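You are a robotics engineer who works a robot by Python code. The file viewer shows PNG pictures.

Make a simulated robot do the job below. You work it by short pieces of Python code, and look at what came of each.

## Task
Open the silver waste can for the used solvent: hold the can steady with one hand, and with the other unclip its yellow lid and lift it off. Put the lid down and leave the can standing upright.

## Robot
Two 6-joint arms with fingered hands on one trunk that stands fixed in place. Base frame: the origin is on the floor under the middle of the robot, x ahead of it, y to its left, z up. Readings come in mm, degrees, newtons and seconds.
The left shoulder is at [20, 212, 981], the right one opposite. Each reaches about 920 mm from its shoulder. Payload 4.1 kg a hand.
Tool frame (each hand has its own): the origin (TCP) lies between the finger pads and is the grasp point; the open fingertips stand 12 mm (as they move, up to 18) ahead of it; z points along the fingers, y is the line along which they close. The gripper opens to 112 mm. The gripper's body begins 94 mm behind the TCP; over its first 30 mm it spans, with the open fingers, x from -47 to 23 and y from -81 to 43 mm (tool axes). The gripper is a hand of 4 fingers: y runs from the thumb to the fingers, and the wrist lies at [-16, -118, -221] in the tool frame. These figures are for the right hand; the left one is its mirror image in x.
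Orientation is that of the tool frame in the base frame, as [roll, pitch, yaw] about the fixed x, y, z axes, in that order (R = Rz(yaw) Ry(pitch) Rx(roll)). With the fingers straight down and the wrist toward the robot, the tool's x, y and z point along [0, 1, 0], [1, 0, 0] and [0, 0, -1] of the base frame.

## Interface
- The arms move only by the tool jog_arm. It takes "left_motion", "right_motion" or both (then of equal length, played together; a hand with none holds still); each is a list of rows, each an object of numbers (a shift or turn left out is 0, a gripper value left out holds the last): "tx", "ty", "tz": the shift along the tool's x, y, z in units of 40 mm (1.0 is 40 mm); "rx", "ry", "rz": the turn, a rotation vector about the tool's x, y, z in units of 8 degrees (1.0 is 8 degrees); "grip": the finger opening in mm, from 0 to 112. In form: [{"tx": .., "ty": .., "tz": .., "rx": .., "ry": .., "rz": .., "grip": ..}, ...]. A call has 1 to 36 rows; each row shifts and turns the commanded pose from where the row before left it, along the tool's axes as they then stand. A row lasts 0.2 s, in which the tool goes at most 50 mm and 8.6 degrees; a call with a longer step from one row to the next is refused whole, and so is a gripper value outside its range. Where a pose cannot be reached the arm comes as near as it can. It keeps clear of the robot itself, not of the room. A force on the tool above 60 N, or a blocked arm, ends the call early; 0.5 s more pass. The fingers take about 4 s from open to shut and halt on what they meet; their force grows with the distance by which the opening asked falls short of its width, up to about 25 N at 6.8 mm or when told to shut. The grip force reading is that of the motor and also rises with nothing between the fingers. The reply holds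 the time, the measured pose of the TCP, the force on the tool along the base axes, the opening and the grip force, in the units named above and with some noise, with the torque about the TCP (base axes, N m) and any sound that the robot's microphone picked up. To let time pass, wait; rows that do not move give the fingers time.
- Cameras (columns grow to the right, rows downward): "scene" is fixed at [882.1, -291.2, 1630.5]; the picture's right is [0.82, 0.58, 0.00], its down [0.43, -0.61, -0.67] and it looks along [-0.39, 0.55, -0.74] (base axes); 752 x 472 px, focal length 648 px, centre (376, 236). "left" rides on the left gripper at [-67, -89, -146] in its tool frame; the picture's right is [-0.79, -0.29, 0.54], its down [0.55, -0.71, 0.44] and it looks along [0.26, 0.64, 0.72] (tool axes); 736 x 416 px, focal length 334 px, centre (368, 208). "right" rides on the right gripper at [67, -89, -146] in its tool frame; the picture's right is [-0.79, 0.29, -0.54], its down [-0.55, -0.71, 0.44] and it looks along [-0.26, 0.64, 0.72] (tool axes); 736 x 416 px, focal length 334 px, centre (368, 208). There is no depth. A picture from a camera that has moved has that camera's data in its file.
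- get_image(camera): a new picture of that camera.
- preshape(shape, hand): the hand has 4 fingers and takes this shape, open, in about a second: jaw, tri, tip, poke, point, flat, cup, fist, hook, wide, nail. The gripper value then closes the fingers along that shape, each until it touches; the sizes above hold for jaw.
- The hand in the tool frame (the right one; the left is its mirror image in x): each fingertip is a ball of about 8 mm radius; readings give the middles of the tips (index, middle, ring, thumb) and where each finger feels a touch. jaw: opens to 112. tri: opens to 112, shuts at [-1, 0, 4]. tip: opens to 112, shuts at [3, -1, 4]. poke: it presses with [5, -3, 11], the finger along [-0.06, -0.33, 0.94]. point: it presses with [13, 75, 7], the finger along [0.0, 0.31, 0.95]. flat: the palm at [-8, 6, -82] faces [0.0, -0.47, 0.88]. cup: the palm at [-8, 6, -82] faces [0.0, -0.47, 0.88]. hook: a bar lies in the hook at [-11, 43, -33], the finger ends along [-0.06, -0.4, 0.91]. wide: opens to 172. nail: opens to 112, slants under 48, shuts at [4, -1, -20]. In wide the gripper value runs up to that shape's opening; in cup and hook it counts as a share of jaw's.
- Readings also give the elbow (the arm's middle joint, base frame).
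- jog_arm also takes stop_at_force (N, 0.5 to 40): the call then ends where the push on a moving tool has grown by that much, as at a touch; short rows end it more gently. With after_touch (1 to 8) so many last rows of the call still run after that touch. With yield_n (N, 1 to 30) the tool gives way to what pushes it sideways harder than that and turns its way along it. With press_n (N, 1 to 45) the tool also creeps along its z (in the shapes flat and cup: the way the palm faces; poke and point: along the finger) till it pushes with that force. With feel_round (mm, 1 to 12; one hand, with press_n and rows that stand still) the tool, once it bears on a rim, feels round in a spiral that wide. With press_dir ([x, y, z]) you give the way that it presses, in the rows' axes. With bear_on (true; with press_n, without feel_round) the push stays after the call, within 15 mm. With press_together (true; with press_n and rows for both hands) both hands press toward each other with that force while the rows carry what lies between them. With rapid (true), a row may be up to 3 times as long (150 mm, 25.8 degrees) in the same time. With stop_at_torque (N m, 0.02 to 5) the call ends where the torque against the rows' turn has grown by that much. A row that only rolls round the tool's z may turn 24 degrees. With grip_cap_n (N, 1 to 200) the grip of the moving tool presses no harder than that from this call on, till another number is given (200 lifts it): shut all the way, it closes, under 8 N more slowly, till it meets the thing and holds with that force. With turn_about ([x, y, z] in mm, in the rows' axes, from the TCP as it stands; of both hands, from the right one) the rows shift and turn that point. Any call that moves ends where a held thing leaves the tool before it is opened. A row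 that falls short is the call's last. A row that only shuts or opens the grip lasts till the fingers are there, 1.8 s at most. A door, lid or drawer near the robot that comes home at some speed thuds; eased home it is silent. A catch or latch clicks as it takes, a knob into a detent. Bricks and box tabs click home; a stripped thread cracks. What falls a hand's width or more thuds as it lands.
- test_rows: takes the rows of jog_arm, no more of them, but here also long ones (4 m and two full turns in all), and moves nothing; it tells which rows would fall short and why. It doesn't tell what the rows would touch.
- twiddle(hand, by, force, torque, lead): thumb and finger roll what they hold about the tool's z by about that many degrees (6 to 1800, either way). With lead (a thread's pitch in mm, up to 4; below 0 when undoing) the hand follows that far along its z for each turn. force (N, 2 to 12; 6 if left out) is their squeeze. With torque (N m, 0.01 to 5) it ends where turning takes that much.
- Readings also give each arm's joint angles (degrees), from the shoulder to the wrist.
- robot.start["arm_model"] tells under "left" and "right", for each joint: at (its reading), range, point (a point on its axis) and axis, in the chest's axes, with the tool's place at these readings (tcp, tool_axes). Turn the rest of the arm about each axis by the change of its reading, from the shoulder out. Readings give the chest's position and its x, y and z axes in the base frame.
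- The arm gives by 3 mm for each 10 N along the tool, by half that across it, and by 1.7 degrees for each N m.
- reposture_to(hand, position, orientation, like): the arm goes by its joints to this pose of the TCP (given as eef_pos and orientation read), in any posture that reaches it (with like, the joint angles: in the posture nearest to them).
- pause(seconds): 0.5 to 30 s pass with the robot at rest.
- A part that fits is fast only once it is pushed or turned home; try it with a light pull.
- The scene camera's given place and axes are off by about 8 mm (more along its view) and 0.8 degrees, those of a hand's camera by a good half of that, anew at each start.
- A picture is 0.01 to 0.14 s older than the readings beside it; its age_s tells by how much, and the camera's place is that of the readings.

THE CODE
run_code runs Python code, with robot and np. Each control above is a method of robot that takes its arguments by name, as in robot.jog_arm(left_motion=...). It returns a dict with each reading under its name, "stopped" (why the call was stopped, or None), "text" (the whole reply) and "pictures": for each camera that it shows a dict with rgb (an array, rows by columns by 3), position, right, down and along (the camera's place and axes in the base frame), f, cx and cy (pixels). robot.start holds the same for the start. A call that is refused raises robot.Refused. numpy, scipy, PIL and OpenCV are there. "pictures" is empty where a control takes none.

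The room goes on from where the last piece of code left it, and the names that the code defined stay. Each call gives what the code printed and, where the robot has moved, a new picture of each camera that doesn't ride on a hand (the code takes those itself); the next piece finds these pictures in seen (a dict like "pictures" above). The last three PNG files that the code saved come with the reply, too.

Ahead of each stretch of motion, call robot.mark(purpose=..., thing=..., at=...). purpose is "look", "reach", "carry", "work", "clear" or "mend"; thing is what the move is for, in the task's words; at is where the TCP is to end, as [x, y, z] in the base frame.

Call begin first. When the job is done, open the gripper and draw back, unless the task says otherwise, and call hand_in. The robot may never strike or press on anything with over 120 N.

Request:
begin()

```text
The code runs in /workdir/runs/start0.
clock: 0.0
left_eef_pos: [497.6, 294.2, 1157.3]
left_orientation: [179.9, -0.1, 99.0]
left_ft_force: [-0.8, -0.1, -0.8]
left_torque: [-0.02, -0.01, 0.02]
left_finger_gap: 111.7
left_gripper_force: 0.1
left_shape: jaw
left_fingertips: [[-12.9, 62.8, 4.2], [11.0, 63.2, 4.0], [35.0, 64.6, -0.4], [-0.1, -64.2, 1.9]]
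left_joint angles: [-17.4, 5.3, 0.0, 93.2, -39.2, 55.9, 34.7]
left_elbow: [88.0, 319.4, 1333.3]
right_eef_pos: [445.0, -127.5, 1179.5]
right_orientation: [-180.0, 0.0, 99.1]
right_ft_force: [-0.5, -1.0, -0.5]
right_torque: [0.02, 0.0, -0.01]
right_finger_gap: 111.3
right_gripper_force: 0.0
right_shape: jaw
right_fingertips: [[11.7, 63.7, 4.3], [-10.9, 64.2, 3.8], [-34.3, 63.8, -0.2], [0.1, -63.5, 1.9]]
right_joint angles: [-39.2, 5.4, 0.0, 97.3, -37.1, 59.5, 37.9]
right_elbow: [75.6, -293.8, 1340.6]
chest position: [0.4, 0.3, 981.0]
chest axes: [[1.0, 0.0, 0.0], [0.0, 1.0, 0.0], [0.0, 0.0, 1.0]]
at 0 s; pictures: scene
```

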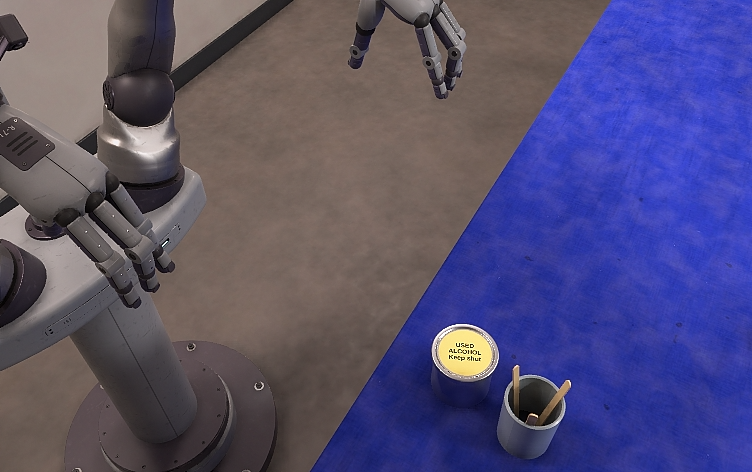

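```python
from PIL import Image
import json
print(robot.start.keys())
print(robot.start["arm_model"])
P={}
for c in ["scene","left","right"]:
    r=robot.get_image(camera=c)
    p=r["pictures"][c]; P[c]=p
    print(c,{k:v for k,v in p.items() if k!="rgb"})
    if c!="scene": Image.fromarray(p["rgb"]).save(c+".png")
im=Image.fromarray(P["scene"]["rgb"]).crop((400,300,600,472)).resize((1200,1032),Image.LANCZOS); im.save("crop.png")
```

```text
dict_keys(['stopped', 'text', 'clock', 'left_eef_pos', 'left_orientation', 'left_ft_force', 'left_torque', 'left_finger_gap', 'left_gripper_force', 'left_shape', 'left_fingertips', 'left_joint angles', 'left_elbow', 'right_eef_pos', 'right_orientation', 'right_ft_force', 'right_torque', 'right_finger_gap', 'right_gripper_force', 'right_shape', 'right_fingertips', 'right_joint angles', 'right_elbow', 'chest position', 'chest axes', 'pictures', 'arm_model'])
{'left': {'at': [-17.4, 5.28, 0.0, 93.19, -39.17, 55.94, 34.7], 'range': [[-129.0, 129.0], [-84.0, 118.0], [0.0, 0.0], [2.0, 147.0], [-164.0, 164.0], [-115.0, 115.0], [-172.0, 172.0]], 'point': [[20.0, 156.6, -151.4], [20.0, 211.9, 0.0], [29.8, 247.2, 105.5], [87.2, 318.1, 352.3], [177.1, 299.4, 383.2], [377.4, 292.0, 397.6], [419.0, 298.5, 341.8]], 'axis': [[0.0, 0.3429, 0.9394], [0.299, 0.8964, -0.3272], [0.0, 0.0, 0.0], [0.299, 0.8964, -0.3272], [-0.9439, 0.3283, 0.0369], [0.3206, 0.883, 0.3428], [-0.5949, -0.0939, 0.7983]], 'slides': [False, False, False, False, False, False, False], 'tcp': [496.8, 294.1, 176.3], 'tool_axes': [[-0.156, 0.9878, 0.0], [0.9878, 0.156, 0.0005], [0.0005, 0.0, -1.0]]}, 'right': {'at': [-39.23, 5.43, 0.0, 97.34, -37.09, 59.5, 37.89], 'range': [[-129.0, 129.0], [-84.0, 118.0], [0.0, 0.0], [2.0, 147.0], [-164.0, 164.0], [-115.0, 115.0], [-172.0, 172.0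]], 'point': [[20.0, -156.6, -151.4], [20.0, -211.9, 0.0], [28.2, -243.8, 106.7], [75.3, -295.4, 360.3], [149.4, -243.9, 395.7], [331.7, -162.8, 419.6], [373.3, -156.2, 363.7]], 'axis': [[0.0, 0.3429, -0.9394], [-0.6324, 0.7277, 0.2656], [0.0, 0.0, 0.0], [-0.6324, 0.7277, 0.2656], [0.7555, 0.6552, 0.0038], [-0.6077, 0.7029, -0.3696], [0.5944, 0.094, -0.7987]], 'slides': [False, False, False, False, False, False, False], 'tcp': [445.8, -128.0, 198.2], 'tool_axes': [[-0.1561, 0.9877, 0.0001], [0.9878, 0.1561, 0.0], [0.0, 0.0, -1.0]]}}
scene {'position': array([ 882.1, -291.2, 1630.5]), 'right': array([0.8175, 0.5759, 0.    ]), 'down': array([ 0.428 , -0.6076, -0.669 ]), 'along': array([-0.3853,  0.5469, -0.7432]), 'f': 648.4, 'cx': 376.0, 'cy': 236.0, 'age_s': 0.06}
left {'position': array([ 419.1,  212.6, 1303.1]), 'right': array([-0.1588, -0.8273, -0.5389]), 'down': array([-0.7876,  0.4353, -0.4362]), 'along': array([ 0.5955,  0.3552, -0.7207]), 'f': 334.5, 'cx': 368.0, 'cy': 208.0, 'age_s': 0.044}
right {'position': array([ 346.4,  -75.8, 1326.2]), 'right': array([ 0.4071, -0.7377,  0.5387]), 'down': array([-0.6155, -0.6572, -0.435 ]), 'along': array([ 0.6749, -0.1544, -0.7216]), 'f': 334.5, 'cx': 368.0, 'cy': 208.0, 'age_s': 0.014}
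at 0 s; pictures: left.png, right.png, crop.png
```

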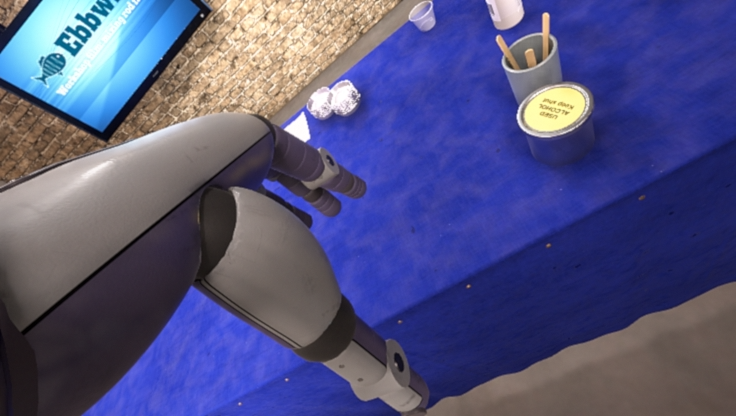

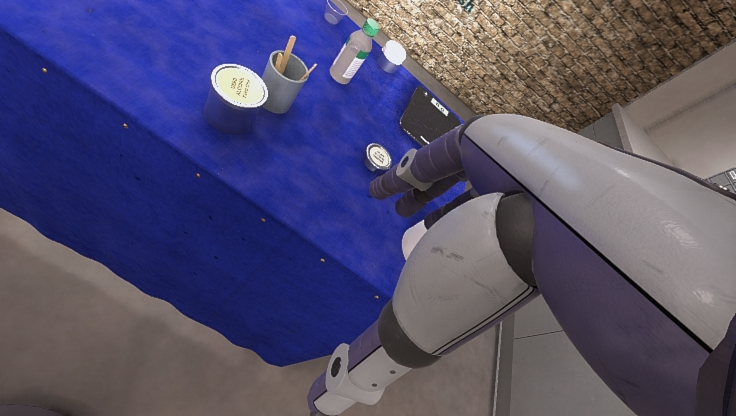

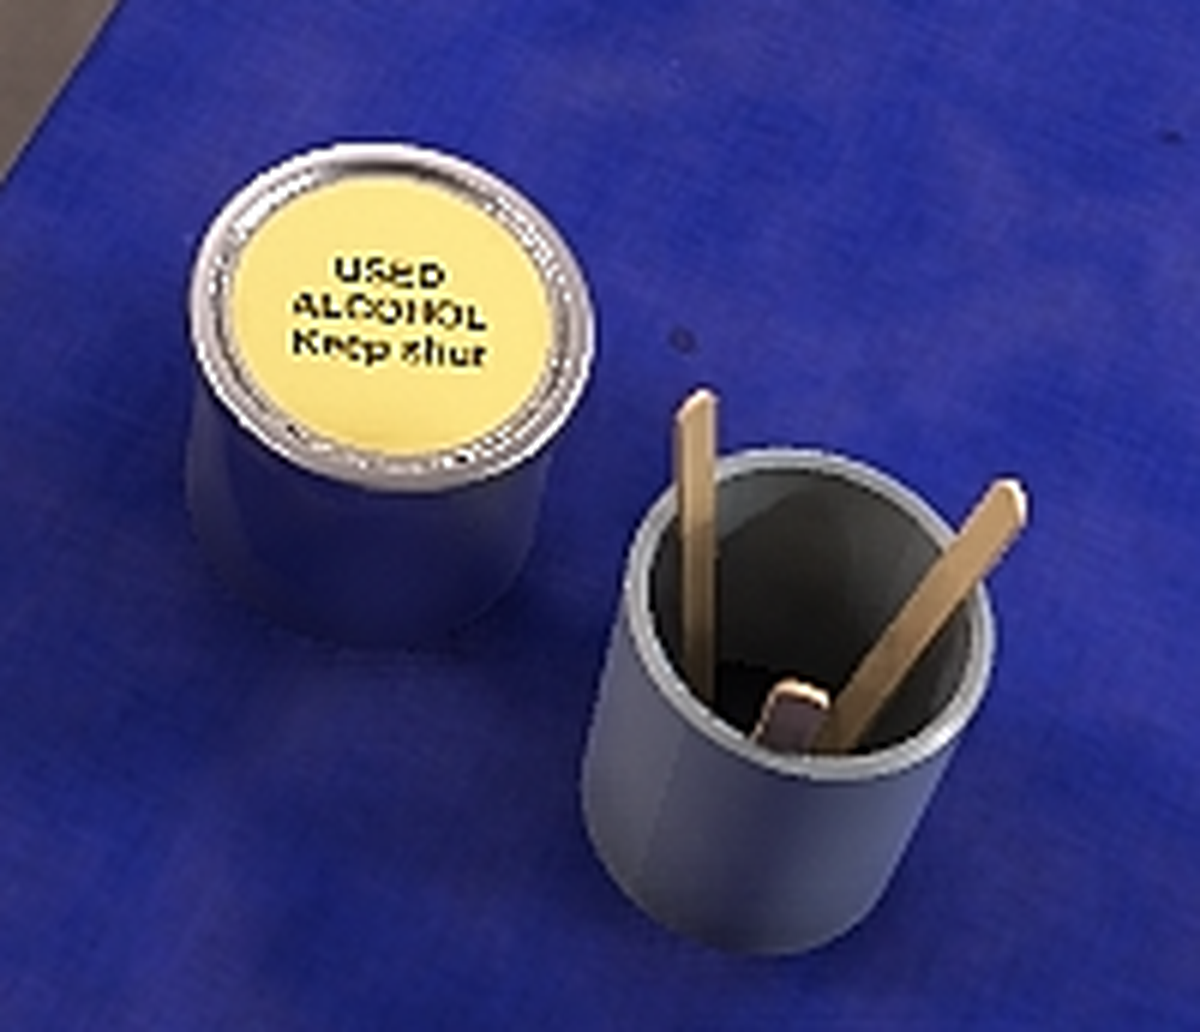

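```python
def crop(p,box,s,name):
    Image.fromarray(p["rgb"]).crop(box).resize(((box[2]-box[0])*s,(box[3]-box[1])*s),Image.BICUBIC).save(name)
crop(P["left"],(480,0,630,180),7,"l.png")
crop(P["right"],(190,20,330,150),8,"r.png")
crop(P["right"],(300,0,480,270),5,"r2.png")
```

```text
at 0 s; pictures: l.png, r.png, r2.png
```

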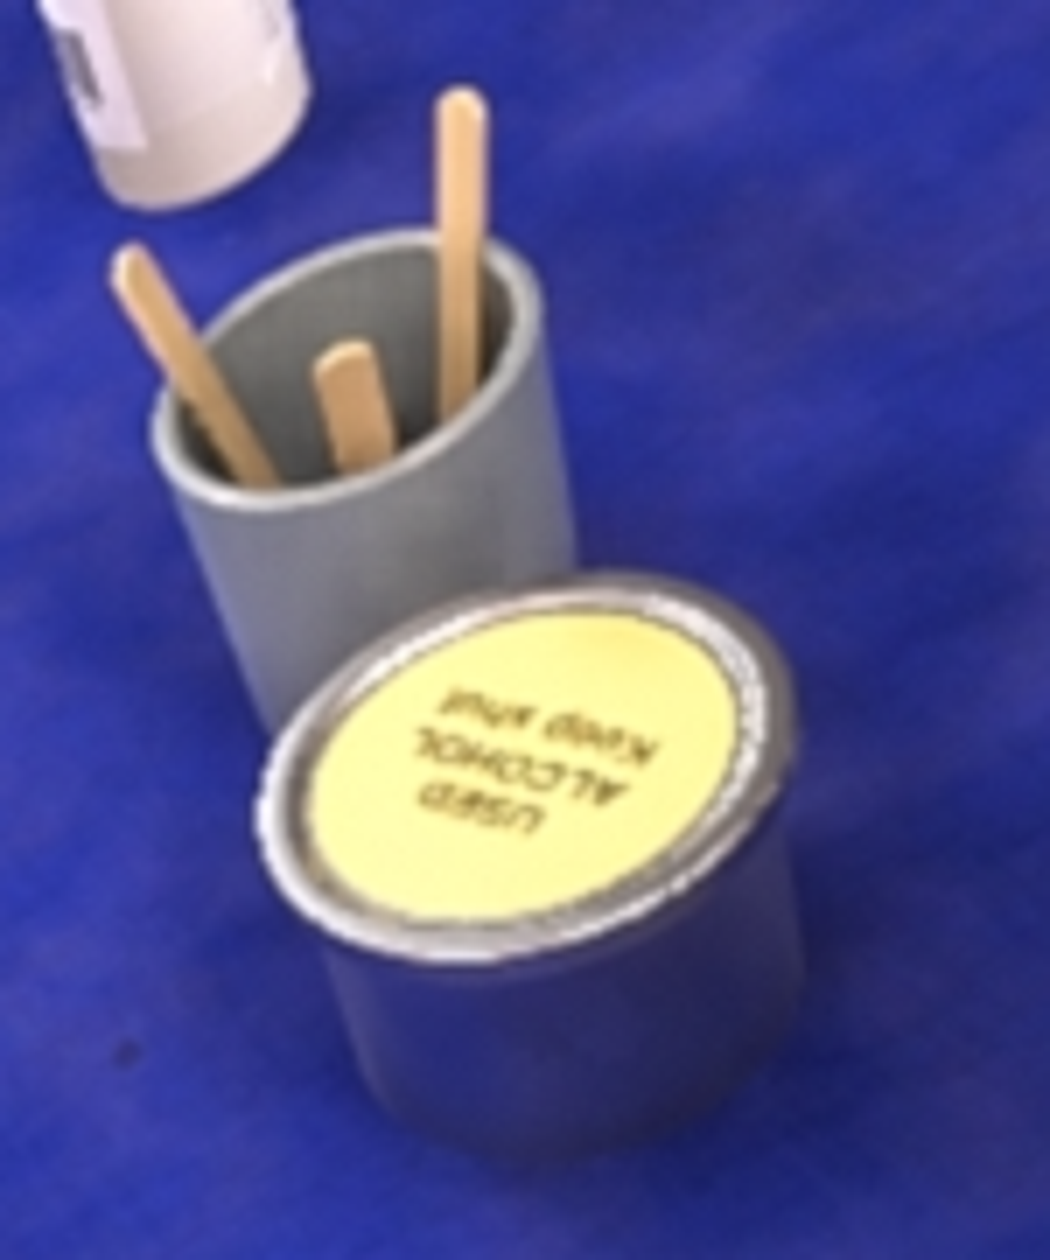

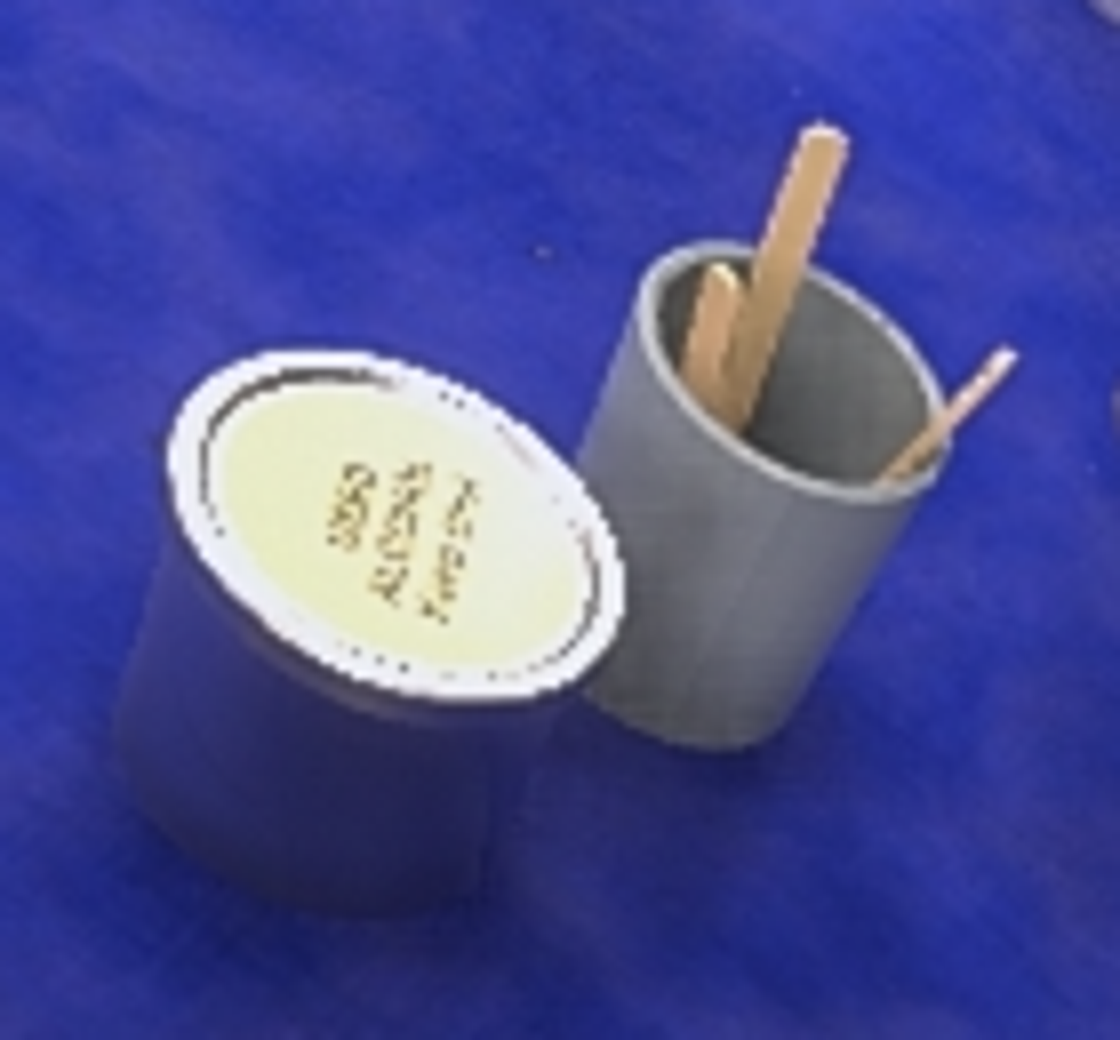

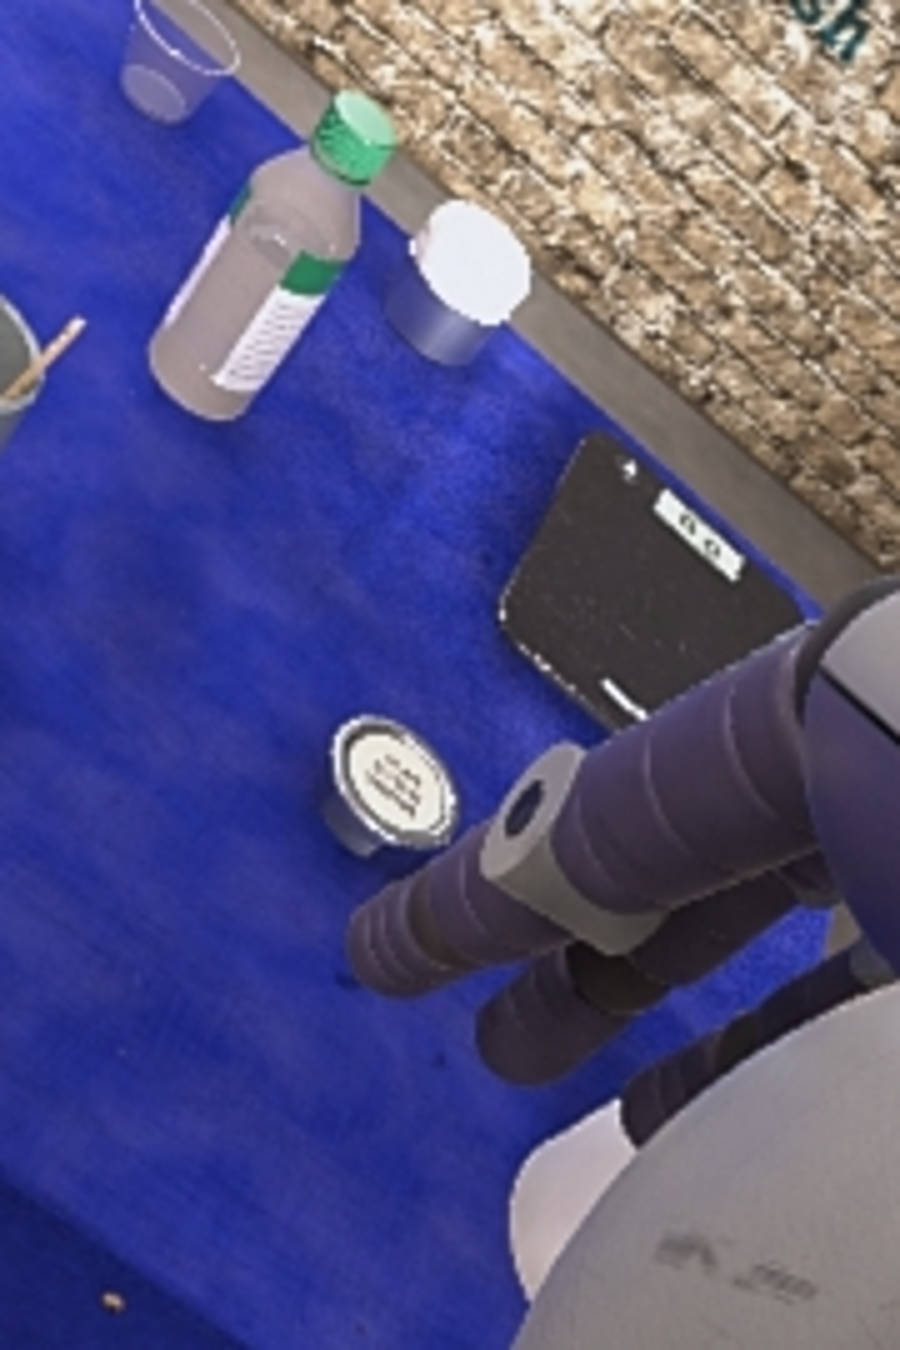

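```python
from scipy.optimize import least_squares
from scipy.spatial.transform import Rotation as Ro
import cv2
def ray(p,u,v):
    d=p["along"]+p["right"]*(u-p["cx"])/p["f"]+p["down"]*(v-p["cy"])/p["f"]
    return np.array(p["position"]),d/np.linalg.norm(d)
def proj(p,X):
    d=np.atleast_2d(X)-p["position"]
    z=d@p["along"]
    return np.c_[p["cx"]+p["f"]*(d@p["right"])/z,p["cy"]+p["f"]*(d@p["down"])/z]
def tri(obs):
    A=np.zeros((3,3));b=np.zeros(3)
    for p,u,v in obs:
        o,d=ray(p,u,v);M=np.eye(3)-np.outer(d,d);A+=M;b+=M@o
    X=np.linalg.solve(A,b)
    return X,[ (proj(p,X)[0]-[u,v]).round(1) for p,u,v in obs]
def onz(p,u,v,z):
    o,d=ray(p,u,v);return o+d*(z-o[2])/d[2]
S,L,Rr=P["scene"],P["left"],P["right"]
s=lambda x,y:(S,400+x/6,300+y/6)
l=lambda x,y:(L,480+x/7,y/7)
r_=lambda x,y:(Rr,190+x/8,20+y/8)
print("lid",tri([s(390,315),l(525,765),r_(402,525)]))
print("lid LR",tri([l(525,765),r_(402,525)]))
print("cup top",tri([s(808,612),l(347,370),r_(795,372)]))
print("stick A",tri([s(1010,487),l(130,253),r_(822,130)]))
print("stick B",tri([s(700,397),l(345,350),r_(722,272)]))
print("stick C",tri([s(800,690),l(462,95),r_(1005,355)]))
print("stick B'",tri([s(700,397),l(462,95),r_(1005,355)]))
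print("stick C'",tri([s(800,690),l(345,350),r_(722,272)]))
# yellow disc
for c in P:
    im=P[c]["rgb"].astype(int)
    m=((im[...,0]>190)&(im[...,1]>190)&(im[...,1]-im[...,2]>(20 if c=="right" else 45))).astype(np.uint8)
    cs,_=cv2.findContours(m,cv2.RETR_EXTERNAL,cv2.CHAIN_APPROX_NONE)
    cc=max(cs,key=cv2.contourArea)
    print(c,cv2.fitEllipse(cc))
```

```text
lid (array([724.30333134, 116.2279937 , 937.50691478]), [array([-3.2,  4.1]), array([-1.2, -1.3]), array([-2.6, -3.1])])
lid LR (array([729.21651518, 113.77966985, 929.85842034]), [array([-0.3, -0.7]), array([-0.5,  0.4])])
cup top (array([825.43344881,  99.380761  , 947.8897567 ]), [array([-2.7,  4.3]), array([-0.4, -1.5]), array([-2.5, -2.7])])
stick A (array([848.13338424, 124.62041634, 981.78657381]), [array([-2.4,  4.5]), array([-0.1, -1.4]), array([-2.4, -3.1])])
stick B (array([791.80863566, 108.47897014, 981.15278317]), [array([-2.9,  4.6]), array([-0.5, -1.2]), array([-2.4, -3.4])])
stick C (array([834.5922714 ,  66.10029783, 981.42515314]), [array([-1.8,  4.3]), array([ 1. , -1.9]), array([-2.7, -2.9])])
stick B' (array([ 798.68414102,   73.5421668 , 1011.83013768]), [array([-7.6, 16.7]), array([ 5.2, -6.7]), array([-10.3, -13.9])])
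stick C' (array([828.41123364, 102.98194394, 947.57387416]), [array([ 2.3, -9.5]), array([-3.6,  2. ]), array([5.9, 7.8])])
scene ((464.6944885253906, 352.36260986328125), (44.354671478271484, 53.09620666503906), 104.35038757324219)
left ((554.37939453125, 108.88172912597656), (39.581268310546875, 61.69157028198242), 70.74697875976562)
right ((236.4351348876953, 85.71084594726562), (25.13705825805664, 44.460838317871094), 125.80874633789062)
at 0 s; pictures: none, as the robot has not moved
```

```python
from PIL import ImageDraw
st=robot.start
def Rm(o): return Ro.from_euler("xyz",o,degrees=True).as_matrix()
def tips(st,h): return np.array(st[h+"_eef_pos"])+np.array(st[h+"_fingertips"])@Rm(st[h+"_orientation"]).T
def crop(p,box,s,name,pts=None,rad=None,curves=None):
    im=Image.fromarray(p["rgb"]).crop(box).resize(((box[2]-box[0])*s,(box[3]-box[1])*s),Image.BICUBIC)
    d=ImageDraw.Draw(im)
    if pts is not None:
        for X in pts:
            u,v=(proj(p,X)[0]-box[:2])*s
            rr=3 if rad is None else rad*p["f"]/((X-p["position"])@p["along"])*s
            d.ellipse((u-rr,v-rr,u+rr,v+rr),outline=(255,0,0))
            d.ellipse((u-1,v-1,u+1,v+1),outline=(255,0,0))
    if curves is not None:
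        for C in curves:
            q=(proj(p,C)-box[:2])*s
            d.line([tuple(a) for a in q],fill=(0,255,0),width=1)
    im.save(name)
crop(S,(335,0,485,110),8,"a.png",tips(st,"left"),8)
crop(S,(80,210,200,320),8,"b.png",tips(st,"right"),8)
crop(L,(250,120,450,416),4,"c.png",tips(st,"left"),8)
```

```text
at 0 s; pictures: a.png, b.png, c.png
```

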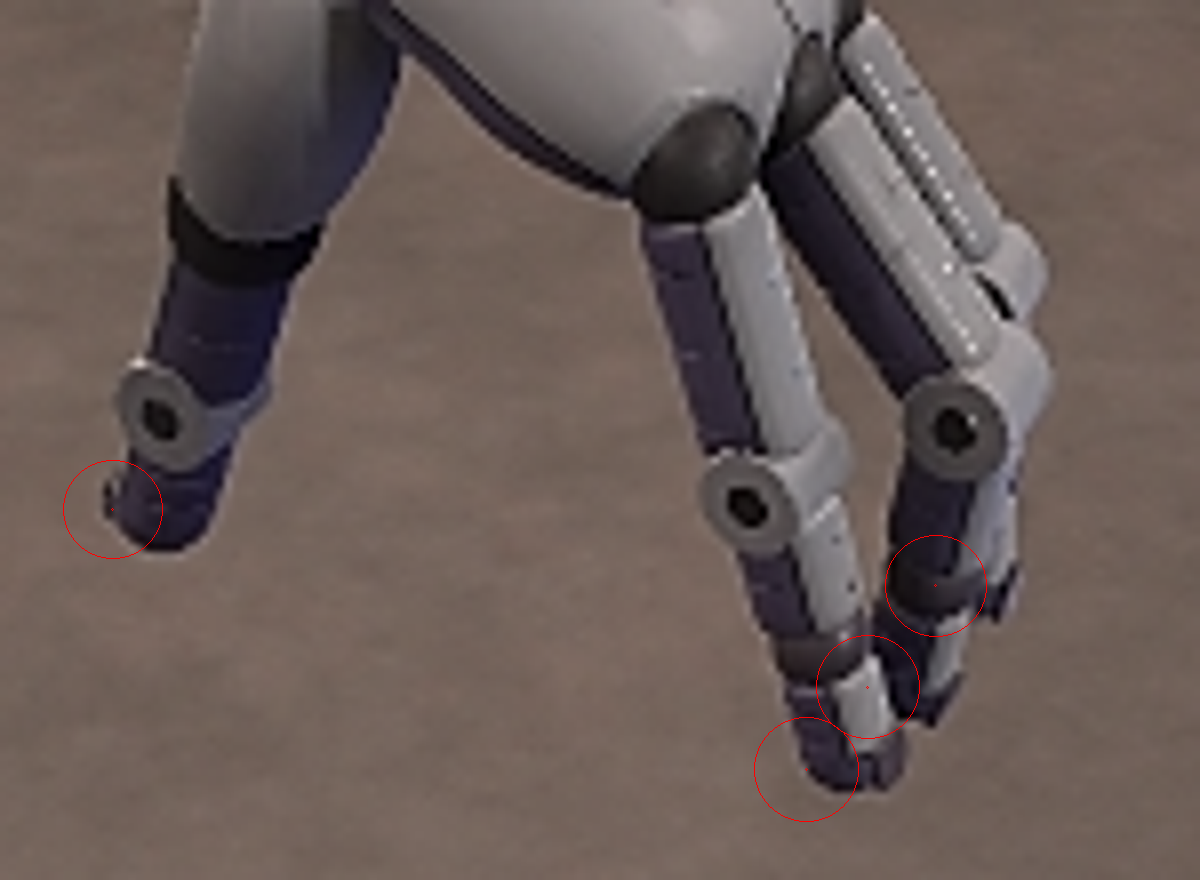

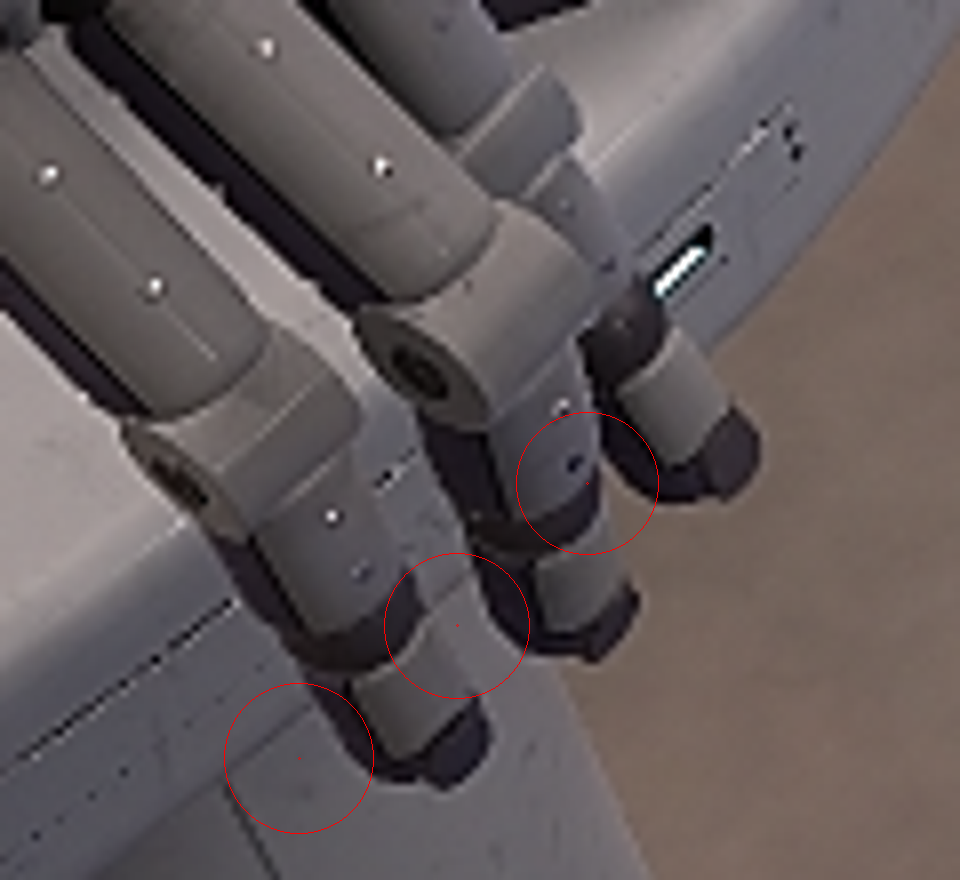

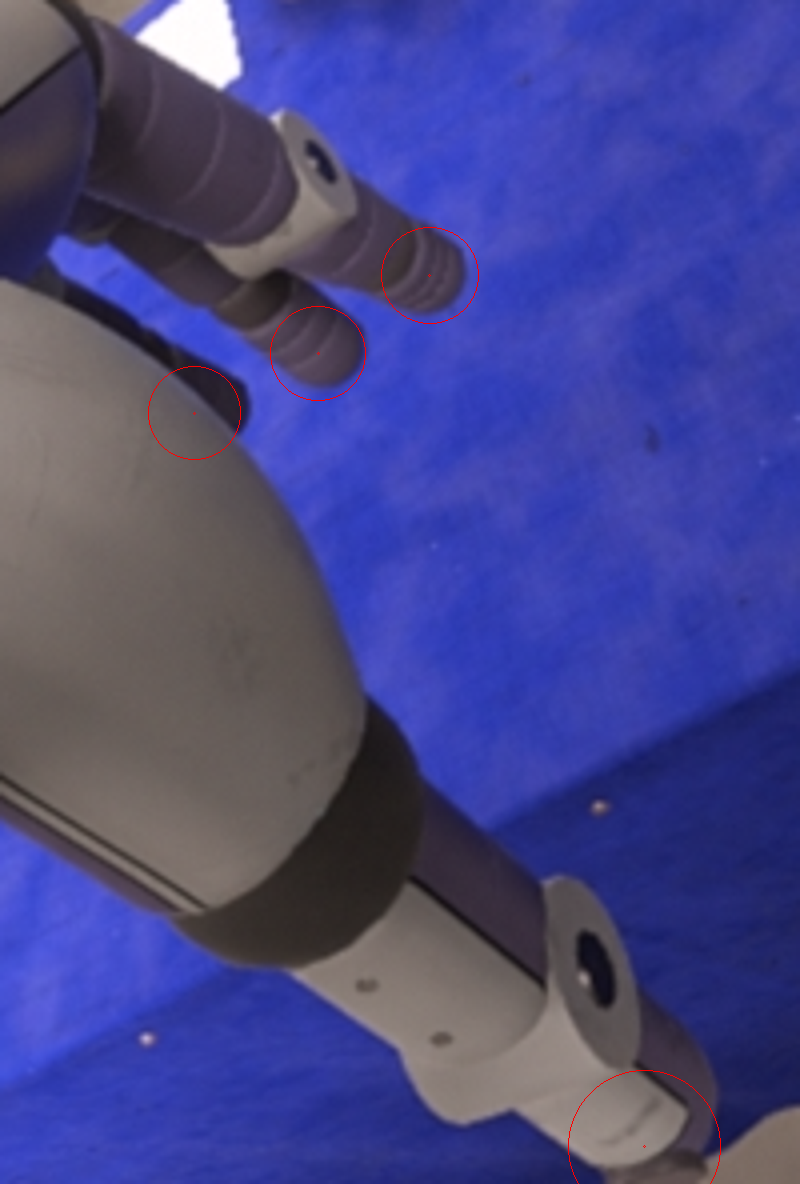

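```python
crop(Rr,(286,120,486,416),4,"c.png",tips(st,"right"),8)
crop(Rr,(0,0,420,380),3,"a.png")
crop(L,(270,0,736,416),3,"b.png")
```

```text
at 0 s; pictures: c.png, a.png, b.png
```

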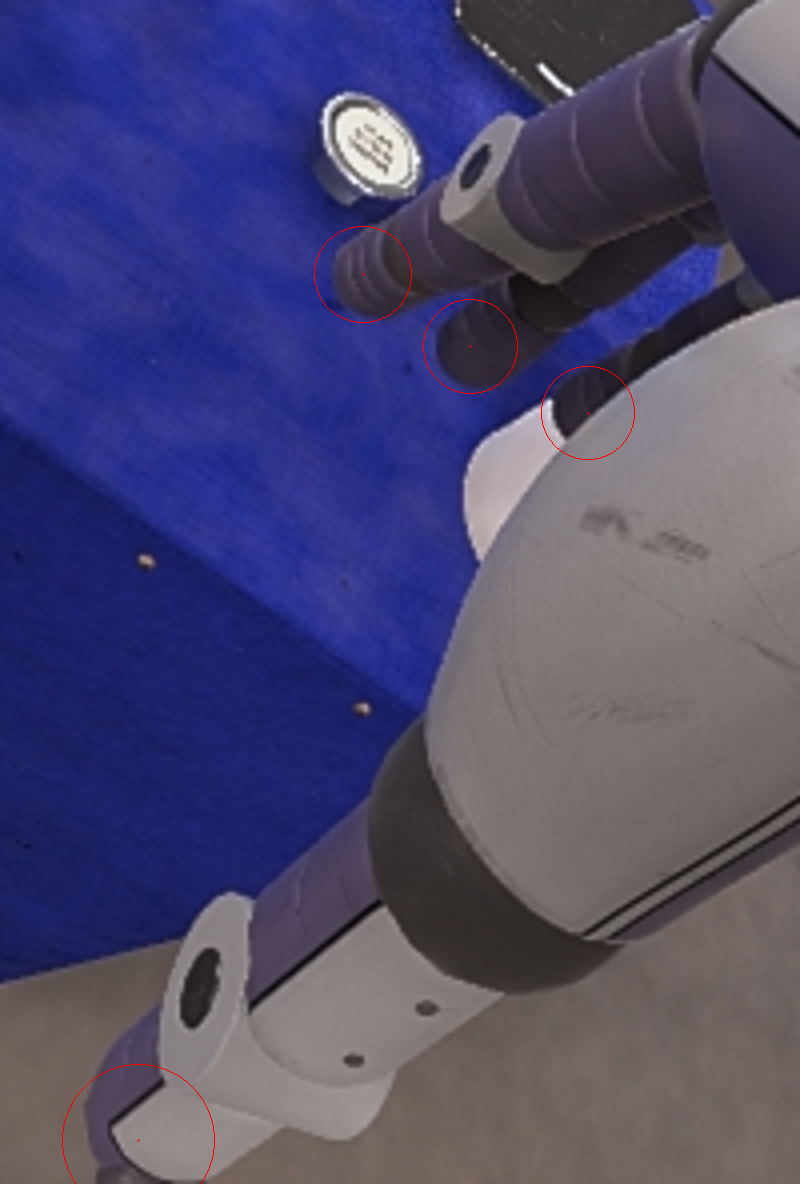

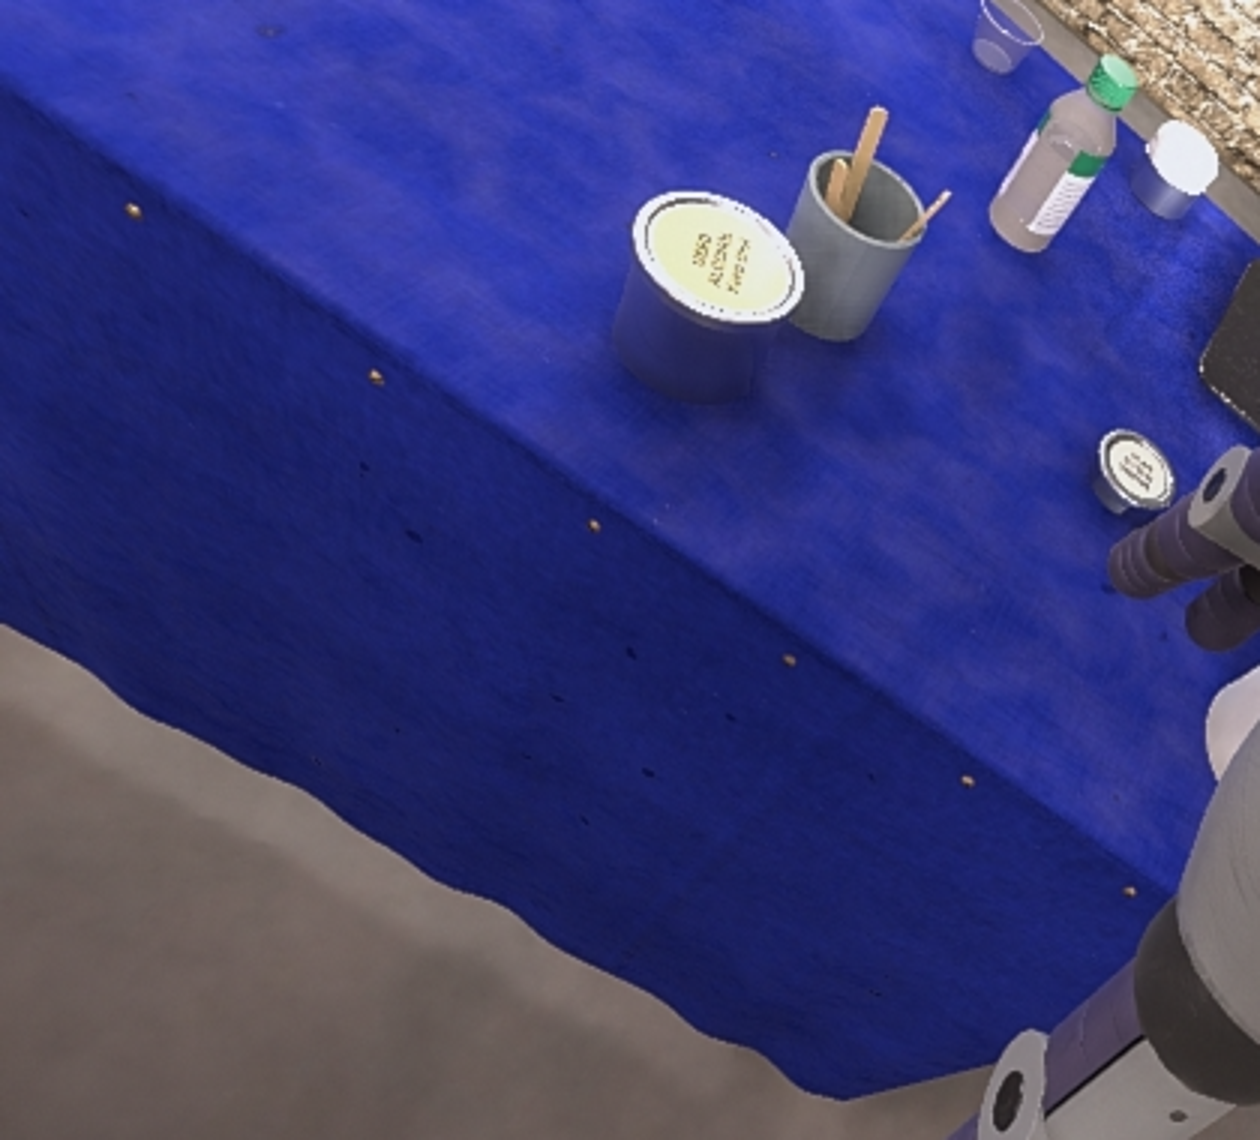

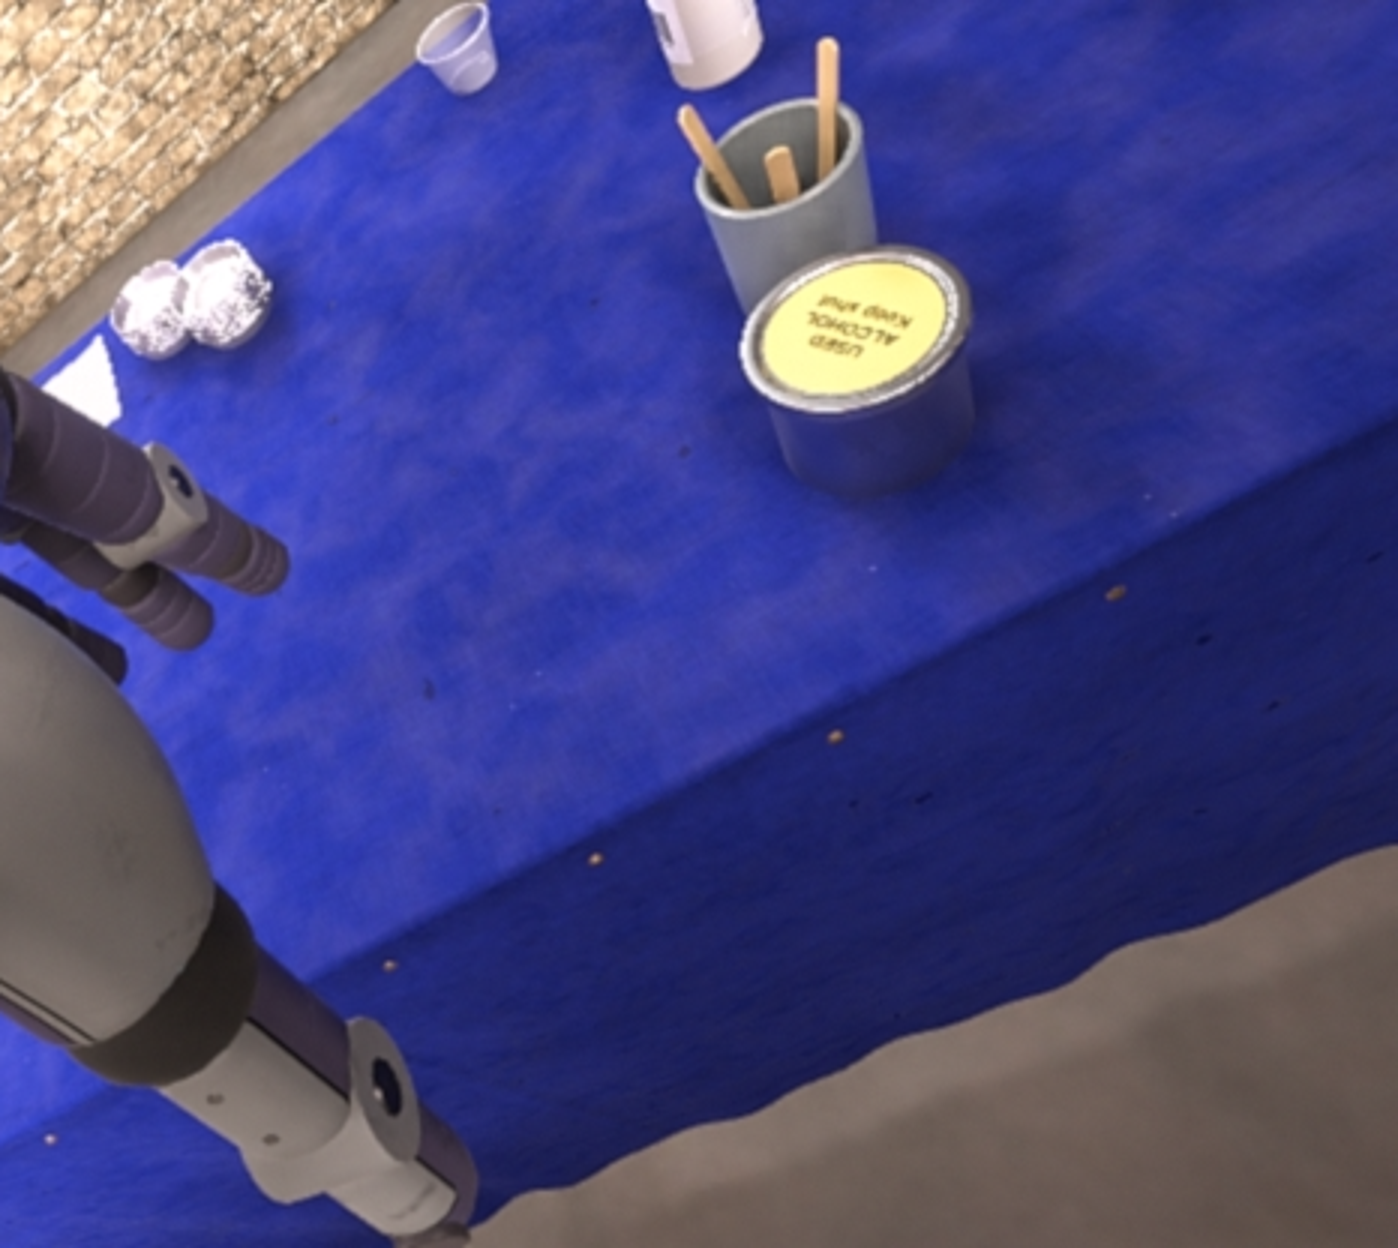

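```python
l3=lambda x,y:("left",270+x/3,y/3); r3=lambda x,y:("right",x/3,y/3)
s6=lambda x,y:("scene",400+x/6,300+y/6); l7=lambda x,y:("left",480+x/7,y/7); r8=lambda x,y:("right",190+x/8,20+y/8)
pts={"stud0":[l3(1115,593),r3(594,525)],"stud1":[l3(836,737),r3(376,377)],"stud2":[l3(595,859),r3(133,210)],
"a":[l3(1204,639),r3(631,653)],"b":[l3(1273,705),r3(557,698)],"c":[l3(923,798),r3(413,536)],"d":[l3(853,803),r3(364,467)],"e":[l3(1374,557),r3(731,717)],
"t1":[l3(429,688),r3(268,31)],"t2":[l3(872,568),r3(547,362)],"t3":[l3(1174,514),r3(655,520)],"t4":[l3(1147,497),r3(667,507)],
"t5":[l3(684,452),s6(682,340)],"t6":[l3(594,301),r3(774,154),("scene",607,405.5)],
"sA":[s6(1010,490),l7(130,256),r8(822,135)],"sB":[s6(700,400),l7(345,352),r8(722,275)],"sC":[s6(800,690),l7(462,97),r8(1005,357)],
"lid":[("scene",465.2,352.6),("left",554.7,109.0),("right",237.0,85.9)]}
known=[(tips(st,"left")[3],"scene",335+165/8,502/8),(tips(st,"left")[0],"scene",335+850/8,745/8),(tips(st,"left")[1],"scene",335+915/8,675/8),
(tips(st,"right")[2],"scene",80+412/8,210+715/8),(tips(st,"right")[1],"scene",80+560/8,210+590/8),(tips(st,"right")[0],"scene",80+686/8,210+440/8),
(tips(st,"left")[0],"left",250+422/4,120+270/4),(tips(st,"left")[1],"left",250+321/4,120+344/4),
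(tips(st,"right")[0],"right",286+376/4,120+272/4),(tips(st,"right")[1],"right",286+480/4,120+346/4)]
names=list(pts); cams=["scene","left","right"]
def adj(p,x):
    # x in camera axes
    B=np.c_[p["right"],p["down"],p["along"]]
    B2=B@Ro.from_rotvec(np.radians(x[3:])).as_matrix()
    q=dict(p);q["position"]=p["position"]+B@x[:3];q["right"],q["down"],q["along"]=B2.T
    return q
X0=np.array([tri([(P[c],u,v) for c,u,v in pts[n]])[0] for n in names])
def res(x):
    C={c:adj(P[c],x[6*i:6*i+6]) for i,c in enumerate(cams)}
    X=x[18:].reshape(-1,3);o=[]
    o+=list(x[:6]/[5,5,8,.5,.5,.5])+list(x[6:12]/[2.5,2.5,3,.3,.3,.3])+list(x[12:18]/[2.5,2.5,3,.3,.3,.3])
    for n,Xi in zip(names,X):
        for c,u,v in pts[n]: o+=list((proj(C[c],Xi)[0]-[u,v])/0.5)
    for Xi,c,u,v in known: o+=list((proj(C[c],Xi)[0]-[u,v])/1.5)
    zt=np.array([Xi[2] for n,Xi in zip(names,X) if n[0]=="t"]);o+=list((zt-zt.mean())/0.5)
    zt=np.array([Xi[2] for n,Xi in zip(names,X) if n[:4]=="stud"]);o+=list((zt-zt.mean())/0.5)
    return np.array(o)
sol=least_squares(res,np.r_[np.zeros(18),X0.ravel()],loss="soft_l1")
print(sol.x[:18].reshape(3,6).round(2),np.abs(sol.fun).max(),sol.cost)
for n,X in zip(names,sol.x[18:].reshape(-1,3)):print(n,X.round(1))
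cal={c:sol.x[6*i:6*i+6] for i,c in enumerate(cams)}
C={c:adj(P[c],cal[c]) for c in cams}
print(sol.fun.round(1))
```

```text
[[  0.87   1.43 -12.86  -0.26  -0.67   0.24]
 [  0.71   1.5   -2.85   0.04   0.03   0.23]
 [ -0.65   0.17  -0.43  -0.    -0.32  -0.13]] 13.924467995195755 33.73919178508095
stud0 [616.4  74.2 832.4]
stud1 [602.9 192.8 832.4]
stud2 [590.3 311.9 832.4]
a [620.   30.7 736.5]
b [570.5  36.  746.5]
c [603.1 166.1 712. ]
d [601.3 197.7 747.3]
e [625.6 -37.4 741.9]
t1 [698.8 359.1 860. ]
t2 [657.  147.  859.8]
t3 [625.2  49.9 860. ]
t4 [636.3  52.3 859.8]
t5 [762.8 189.8 859.8]
t6 [896.  192.4 860.1]
sA [847.6 122.5 976.9]
sB [790.6 106.1 976.8]
sC [834.   63.7 976.6]
lid [722.1 113.9 933.5]
[ 0.2  0.3 -1.6 -0.5 -1.3  0.5  0.3  0.6 -0.9  0.1  0.1  0.8 -0.3  0.1
 -0.1 -0.  -1.1 -0.4 -0.1 -0.3 -0.3  0.4 -0.  -0.4 -0.4  0.2 -0.  -0.3
 -0.2  0.1 -0.  -0.1 -0.1  0.1  0.2 13.9  2.8 -1.2 -0.  -0.3 -0.2  0.2
 -0.  -0.3 -0.2  0.2 -0.1 -0.4 -0.4  0.3 -0.6  1.   0.6  0.3  0.7 -0.2
 -0.2 -1.7 -0.2 -0.   0.   0.5  0.3 -0.1 -0.2 -0.6  0.1 -0.3  0.1 -0.3
 -1.4 -0.  -0.7  0.2 -0.4  1.3  0.1  0.1  0.4  0.3  0.2 -0.5 -0.3  0.2
 -0.2  0.3  0.4 -0.4  1.6 -0.4  1.7 -0.2 -0.8  0.3 -0.3 -0.3 -0.4  0.5
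  6.2  0.2  0.  -0.3  0.   0.5 -0.4 -0.6 -0.1  0.   0.2 -0.3  0.   0.7
  0.5 -0.2 -1.   0.3 -0.2  0.3  0.2 -0.   0.2 -0.4  0.2 -0.2 -0.2  0.4
  0.  -0.  -0. ]
at 0 s; pictures: none, as the robot has not moved
```

```python
del pts["b"]; names=list(pts)
X0=np.array([tri([(P[c],u,v) for c,u,v in pts[n]])[0] for n in names])
sol=least_squares(res,np.r_[np.zeros(18),X0.ravel()],loss="soft_l1")
print(sol.x[:18].reshape(3,6).round(2),np.abs(sol.fun).max(),sol.cost)
for n,X in zip(names,sol.x[18:].reshape(-1,3)):print(n,X.round(1))
cal={c:sol.x[6*i:6*i+6] for i,c in enumerate(cams)}
C={c:adj(P[c],cal[c]) for c in cams}
def circ(c,r,n=90):
    t=np.linspace(0,2*np.pi,n);return np.c_[c[0]+r*np.cos(t),c[1]+r*np.sin(t),np.full(n,c[2])]
def fitc(obs,x0,z=None):
    def f(x):
        zz=x[3] if z is None else z
        return [np.linalg.norm(onz(C[c],u,v,zz)[:2]-x[:2])-x[2] for c,u,v in obs]
    so=least_squares(f,x0);return so.x.round(1),so.fun.round(1)
rim=[s6(192,300),s6(370,143),s6(595,325),s6(410,490),s6(250,190),s6(520,200),s6(545,435),s6(250,425),
 l7(257,820),l7(450,963),l7(798,730),l7(620,570),l7(400,630),l7(680,890),
 r8(167,460),r8(310,350),r8(625,590),r8(490,700),r8(500,425),r8(280,635)]
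print("rim",fitc(rim,[722,114,45,935]))
bot=[s6(185,480),s6(260,615),s6(370,648),s6(480,612),l7(400,1120),l7(540,1160),l7(700,1110),l7(800,1000),r8(118,740),r8(200,850),r8(350,915),r8(480,880)]
print("bot",fitc(bot,[722,114,45],860))
cup=[s6(622,580),s6(790,448),s6(995,640),s6(840,780),l7(153,430),l7(270,510),l7(540,300),l7(410,228),r8(638,310),r8(720,240),r8(950,440),r8(870,502)]
print("cup",fitc(cup,[825,99,35,945]))
cv=[circ([722,114,935],46),circ([722,114,860],43),circ([722,114,925],46)]
crop(C["scene"],(400,300,600,472),6,"a.png",curves=cv)
crop(C["left"],(480,0,630,180),7,"b.png",curves=cv)
crop(C["right"],(190,20,330,150),8,"c.png",curves=cv)
```

```text
[[ 9.200e-01  1.350e+00 -1.305e+01 -2.600e-01 -6.700e-01  2.300e-01]
 [ 8.900e-01  1.590e+00 -2.860e+00  6.000e-02  1.000e-02  1.900e-01]
 [-7.500e-01  7.000e-02 -8.600e-01 -2.000e-02 -3.000e-01 -1.000e-01]] 6.249262042269606 17.955598611840486
stud0 [616.4  74.3 832.8]
stud1 [602.9 192.7 832.8]
stud2 [590.2 311.8 832.8]
a [620.2  30.7 736.6]
c [603.1 166.1 712.4]
d [601.4 197.7 747.8]
e [625.8 -37.4 741.8]
t1 [698.9 359.  860.3]
t2 [657. 147. 860.]
t3 [625.3  49.9 860.2]
t4 [636.4  52.3 860. ]
t5 [762.9 189.8 860. ]
t6 [896.1 192.4 860.3]
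sA [847.8 122.5 977. ]
sB [790.7 106.1 976.9]
sC [834.1  63.7 976.7]
lid [722.2 113.9 933.6]
rim (array([722.5, 114.4,  41.6, 934.3]), array([ 0.3,  0.7,  0.4, -0.1, -0.4, -1.1, -0.9, -0.4,  1.6,  0.8, -0.3,
        1.1,  0.6, -0.5, -0.6,  0. ,  1.3, -0.3, -2.3,  0. ]))
bot (array([723.5, 113.5,  37.7]), array([ 2.3,  0.9, -0.5, -1.1,  1.1, -0. , -1.1,  0.7,  0.5, -2.4, -1.2,
        0.7]))
cup (array([824.9,  97.4,  35.2, 944.5]), array([ 1.2, -0.3, -0.3,  0.2,  0.5,  0.4, -1. , -0.1, -1. ,  0.2,  0.2,
       -0.1]))
at 0 s; pictures: a.png, b.png, c.png
```

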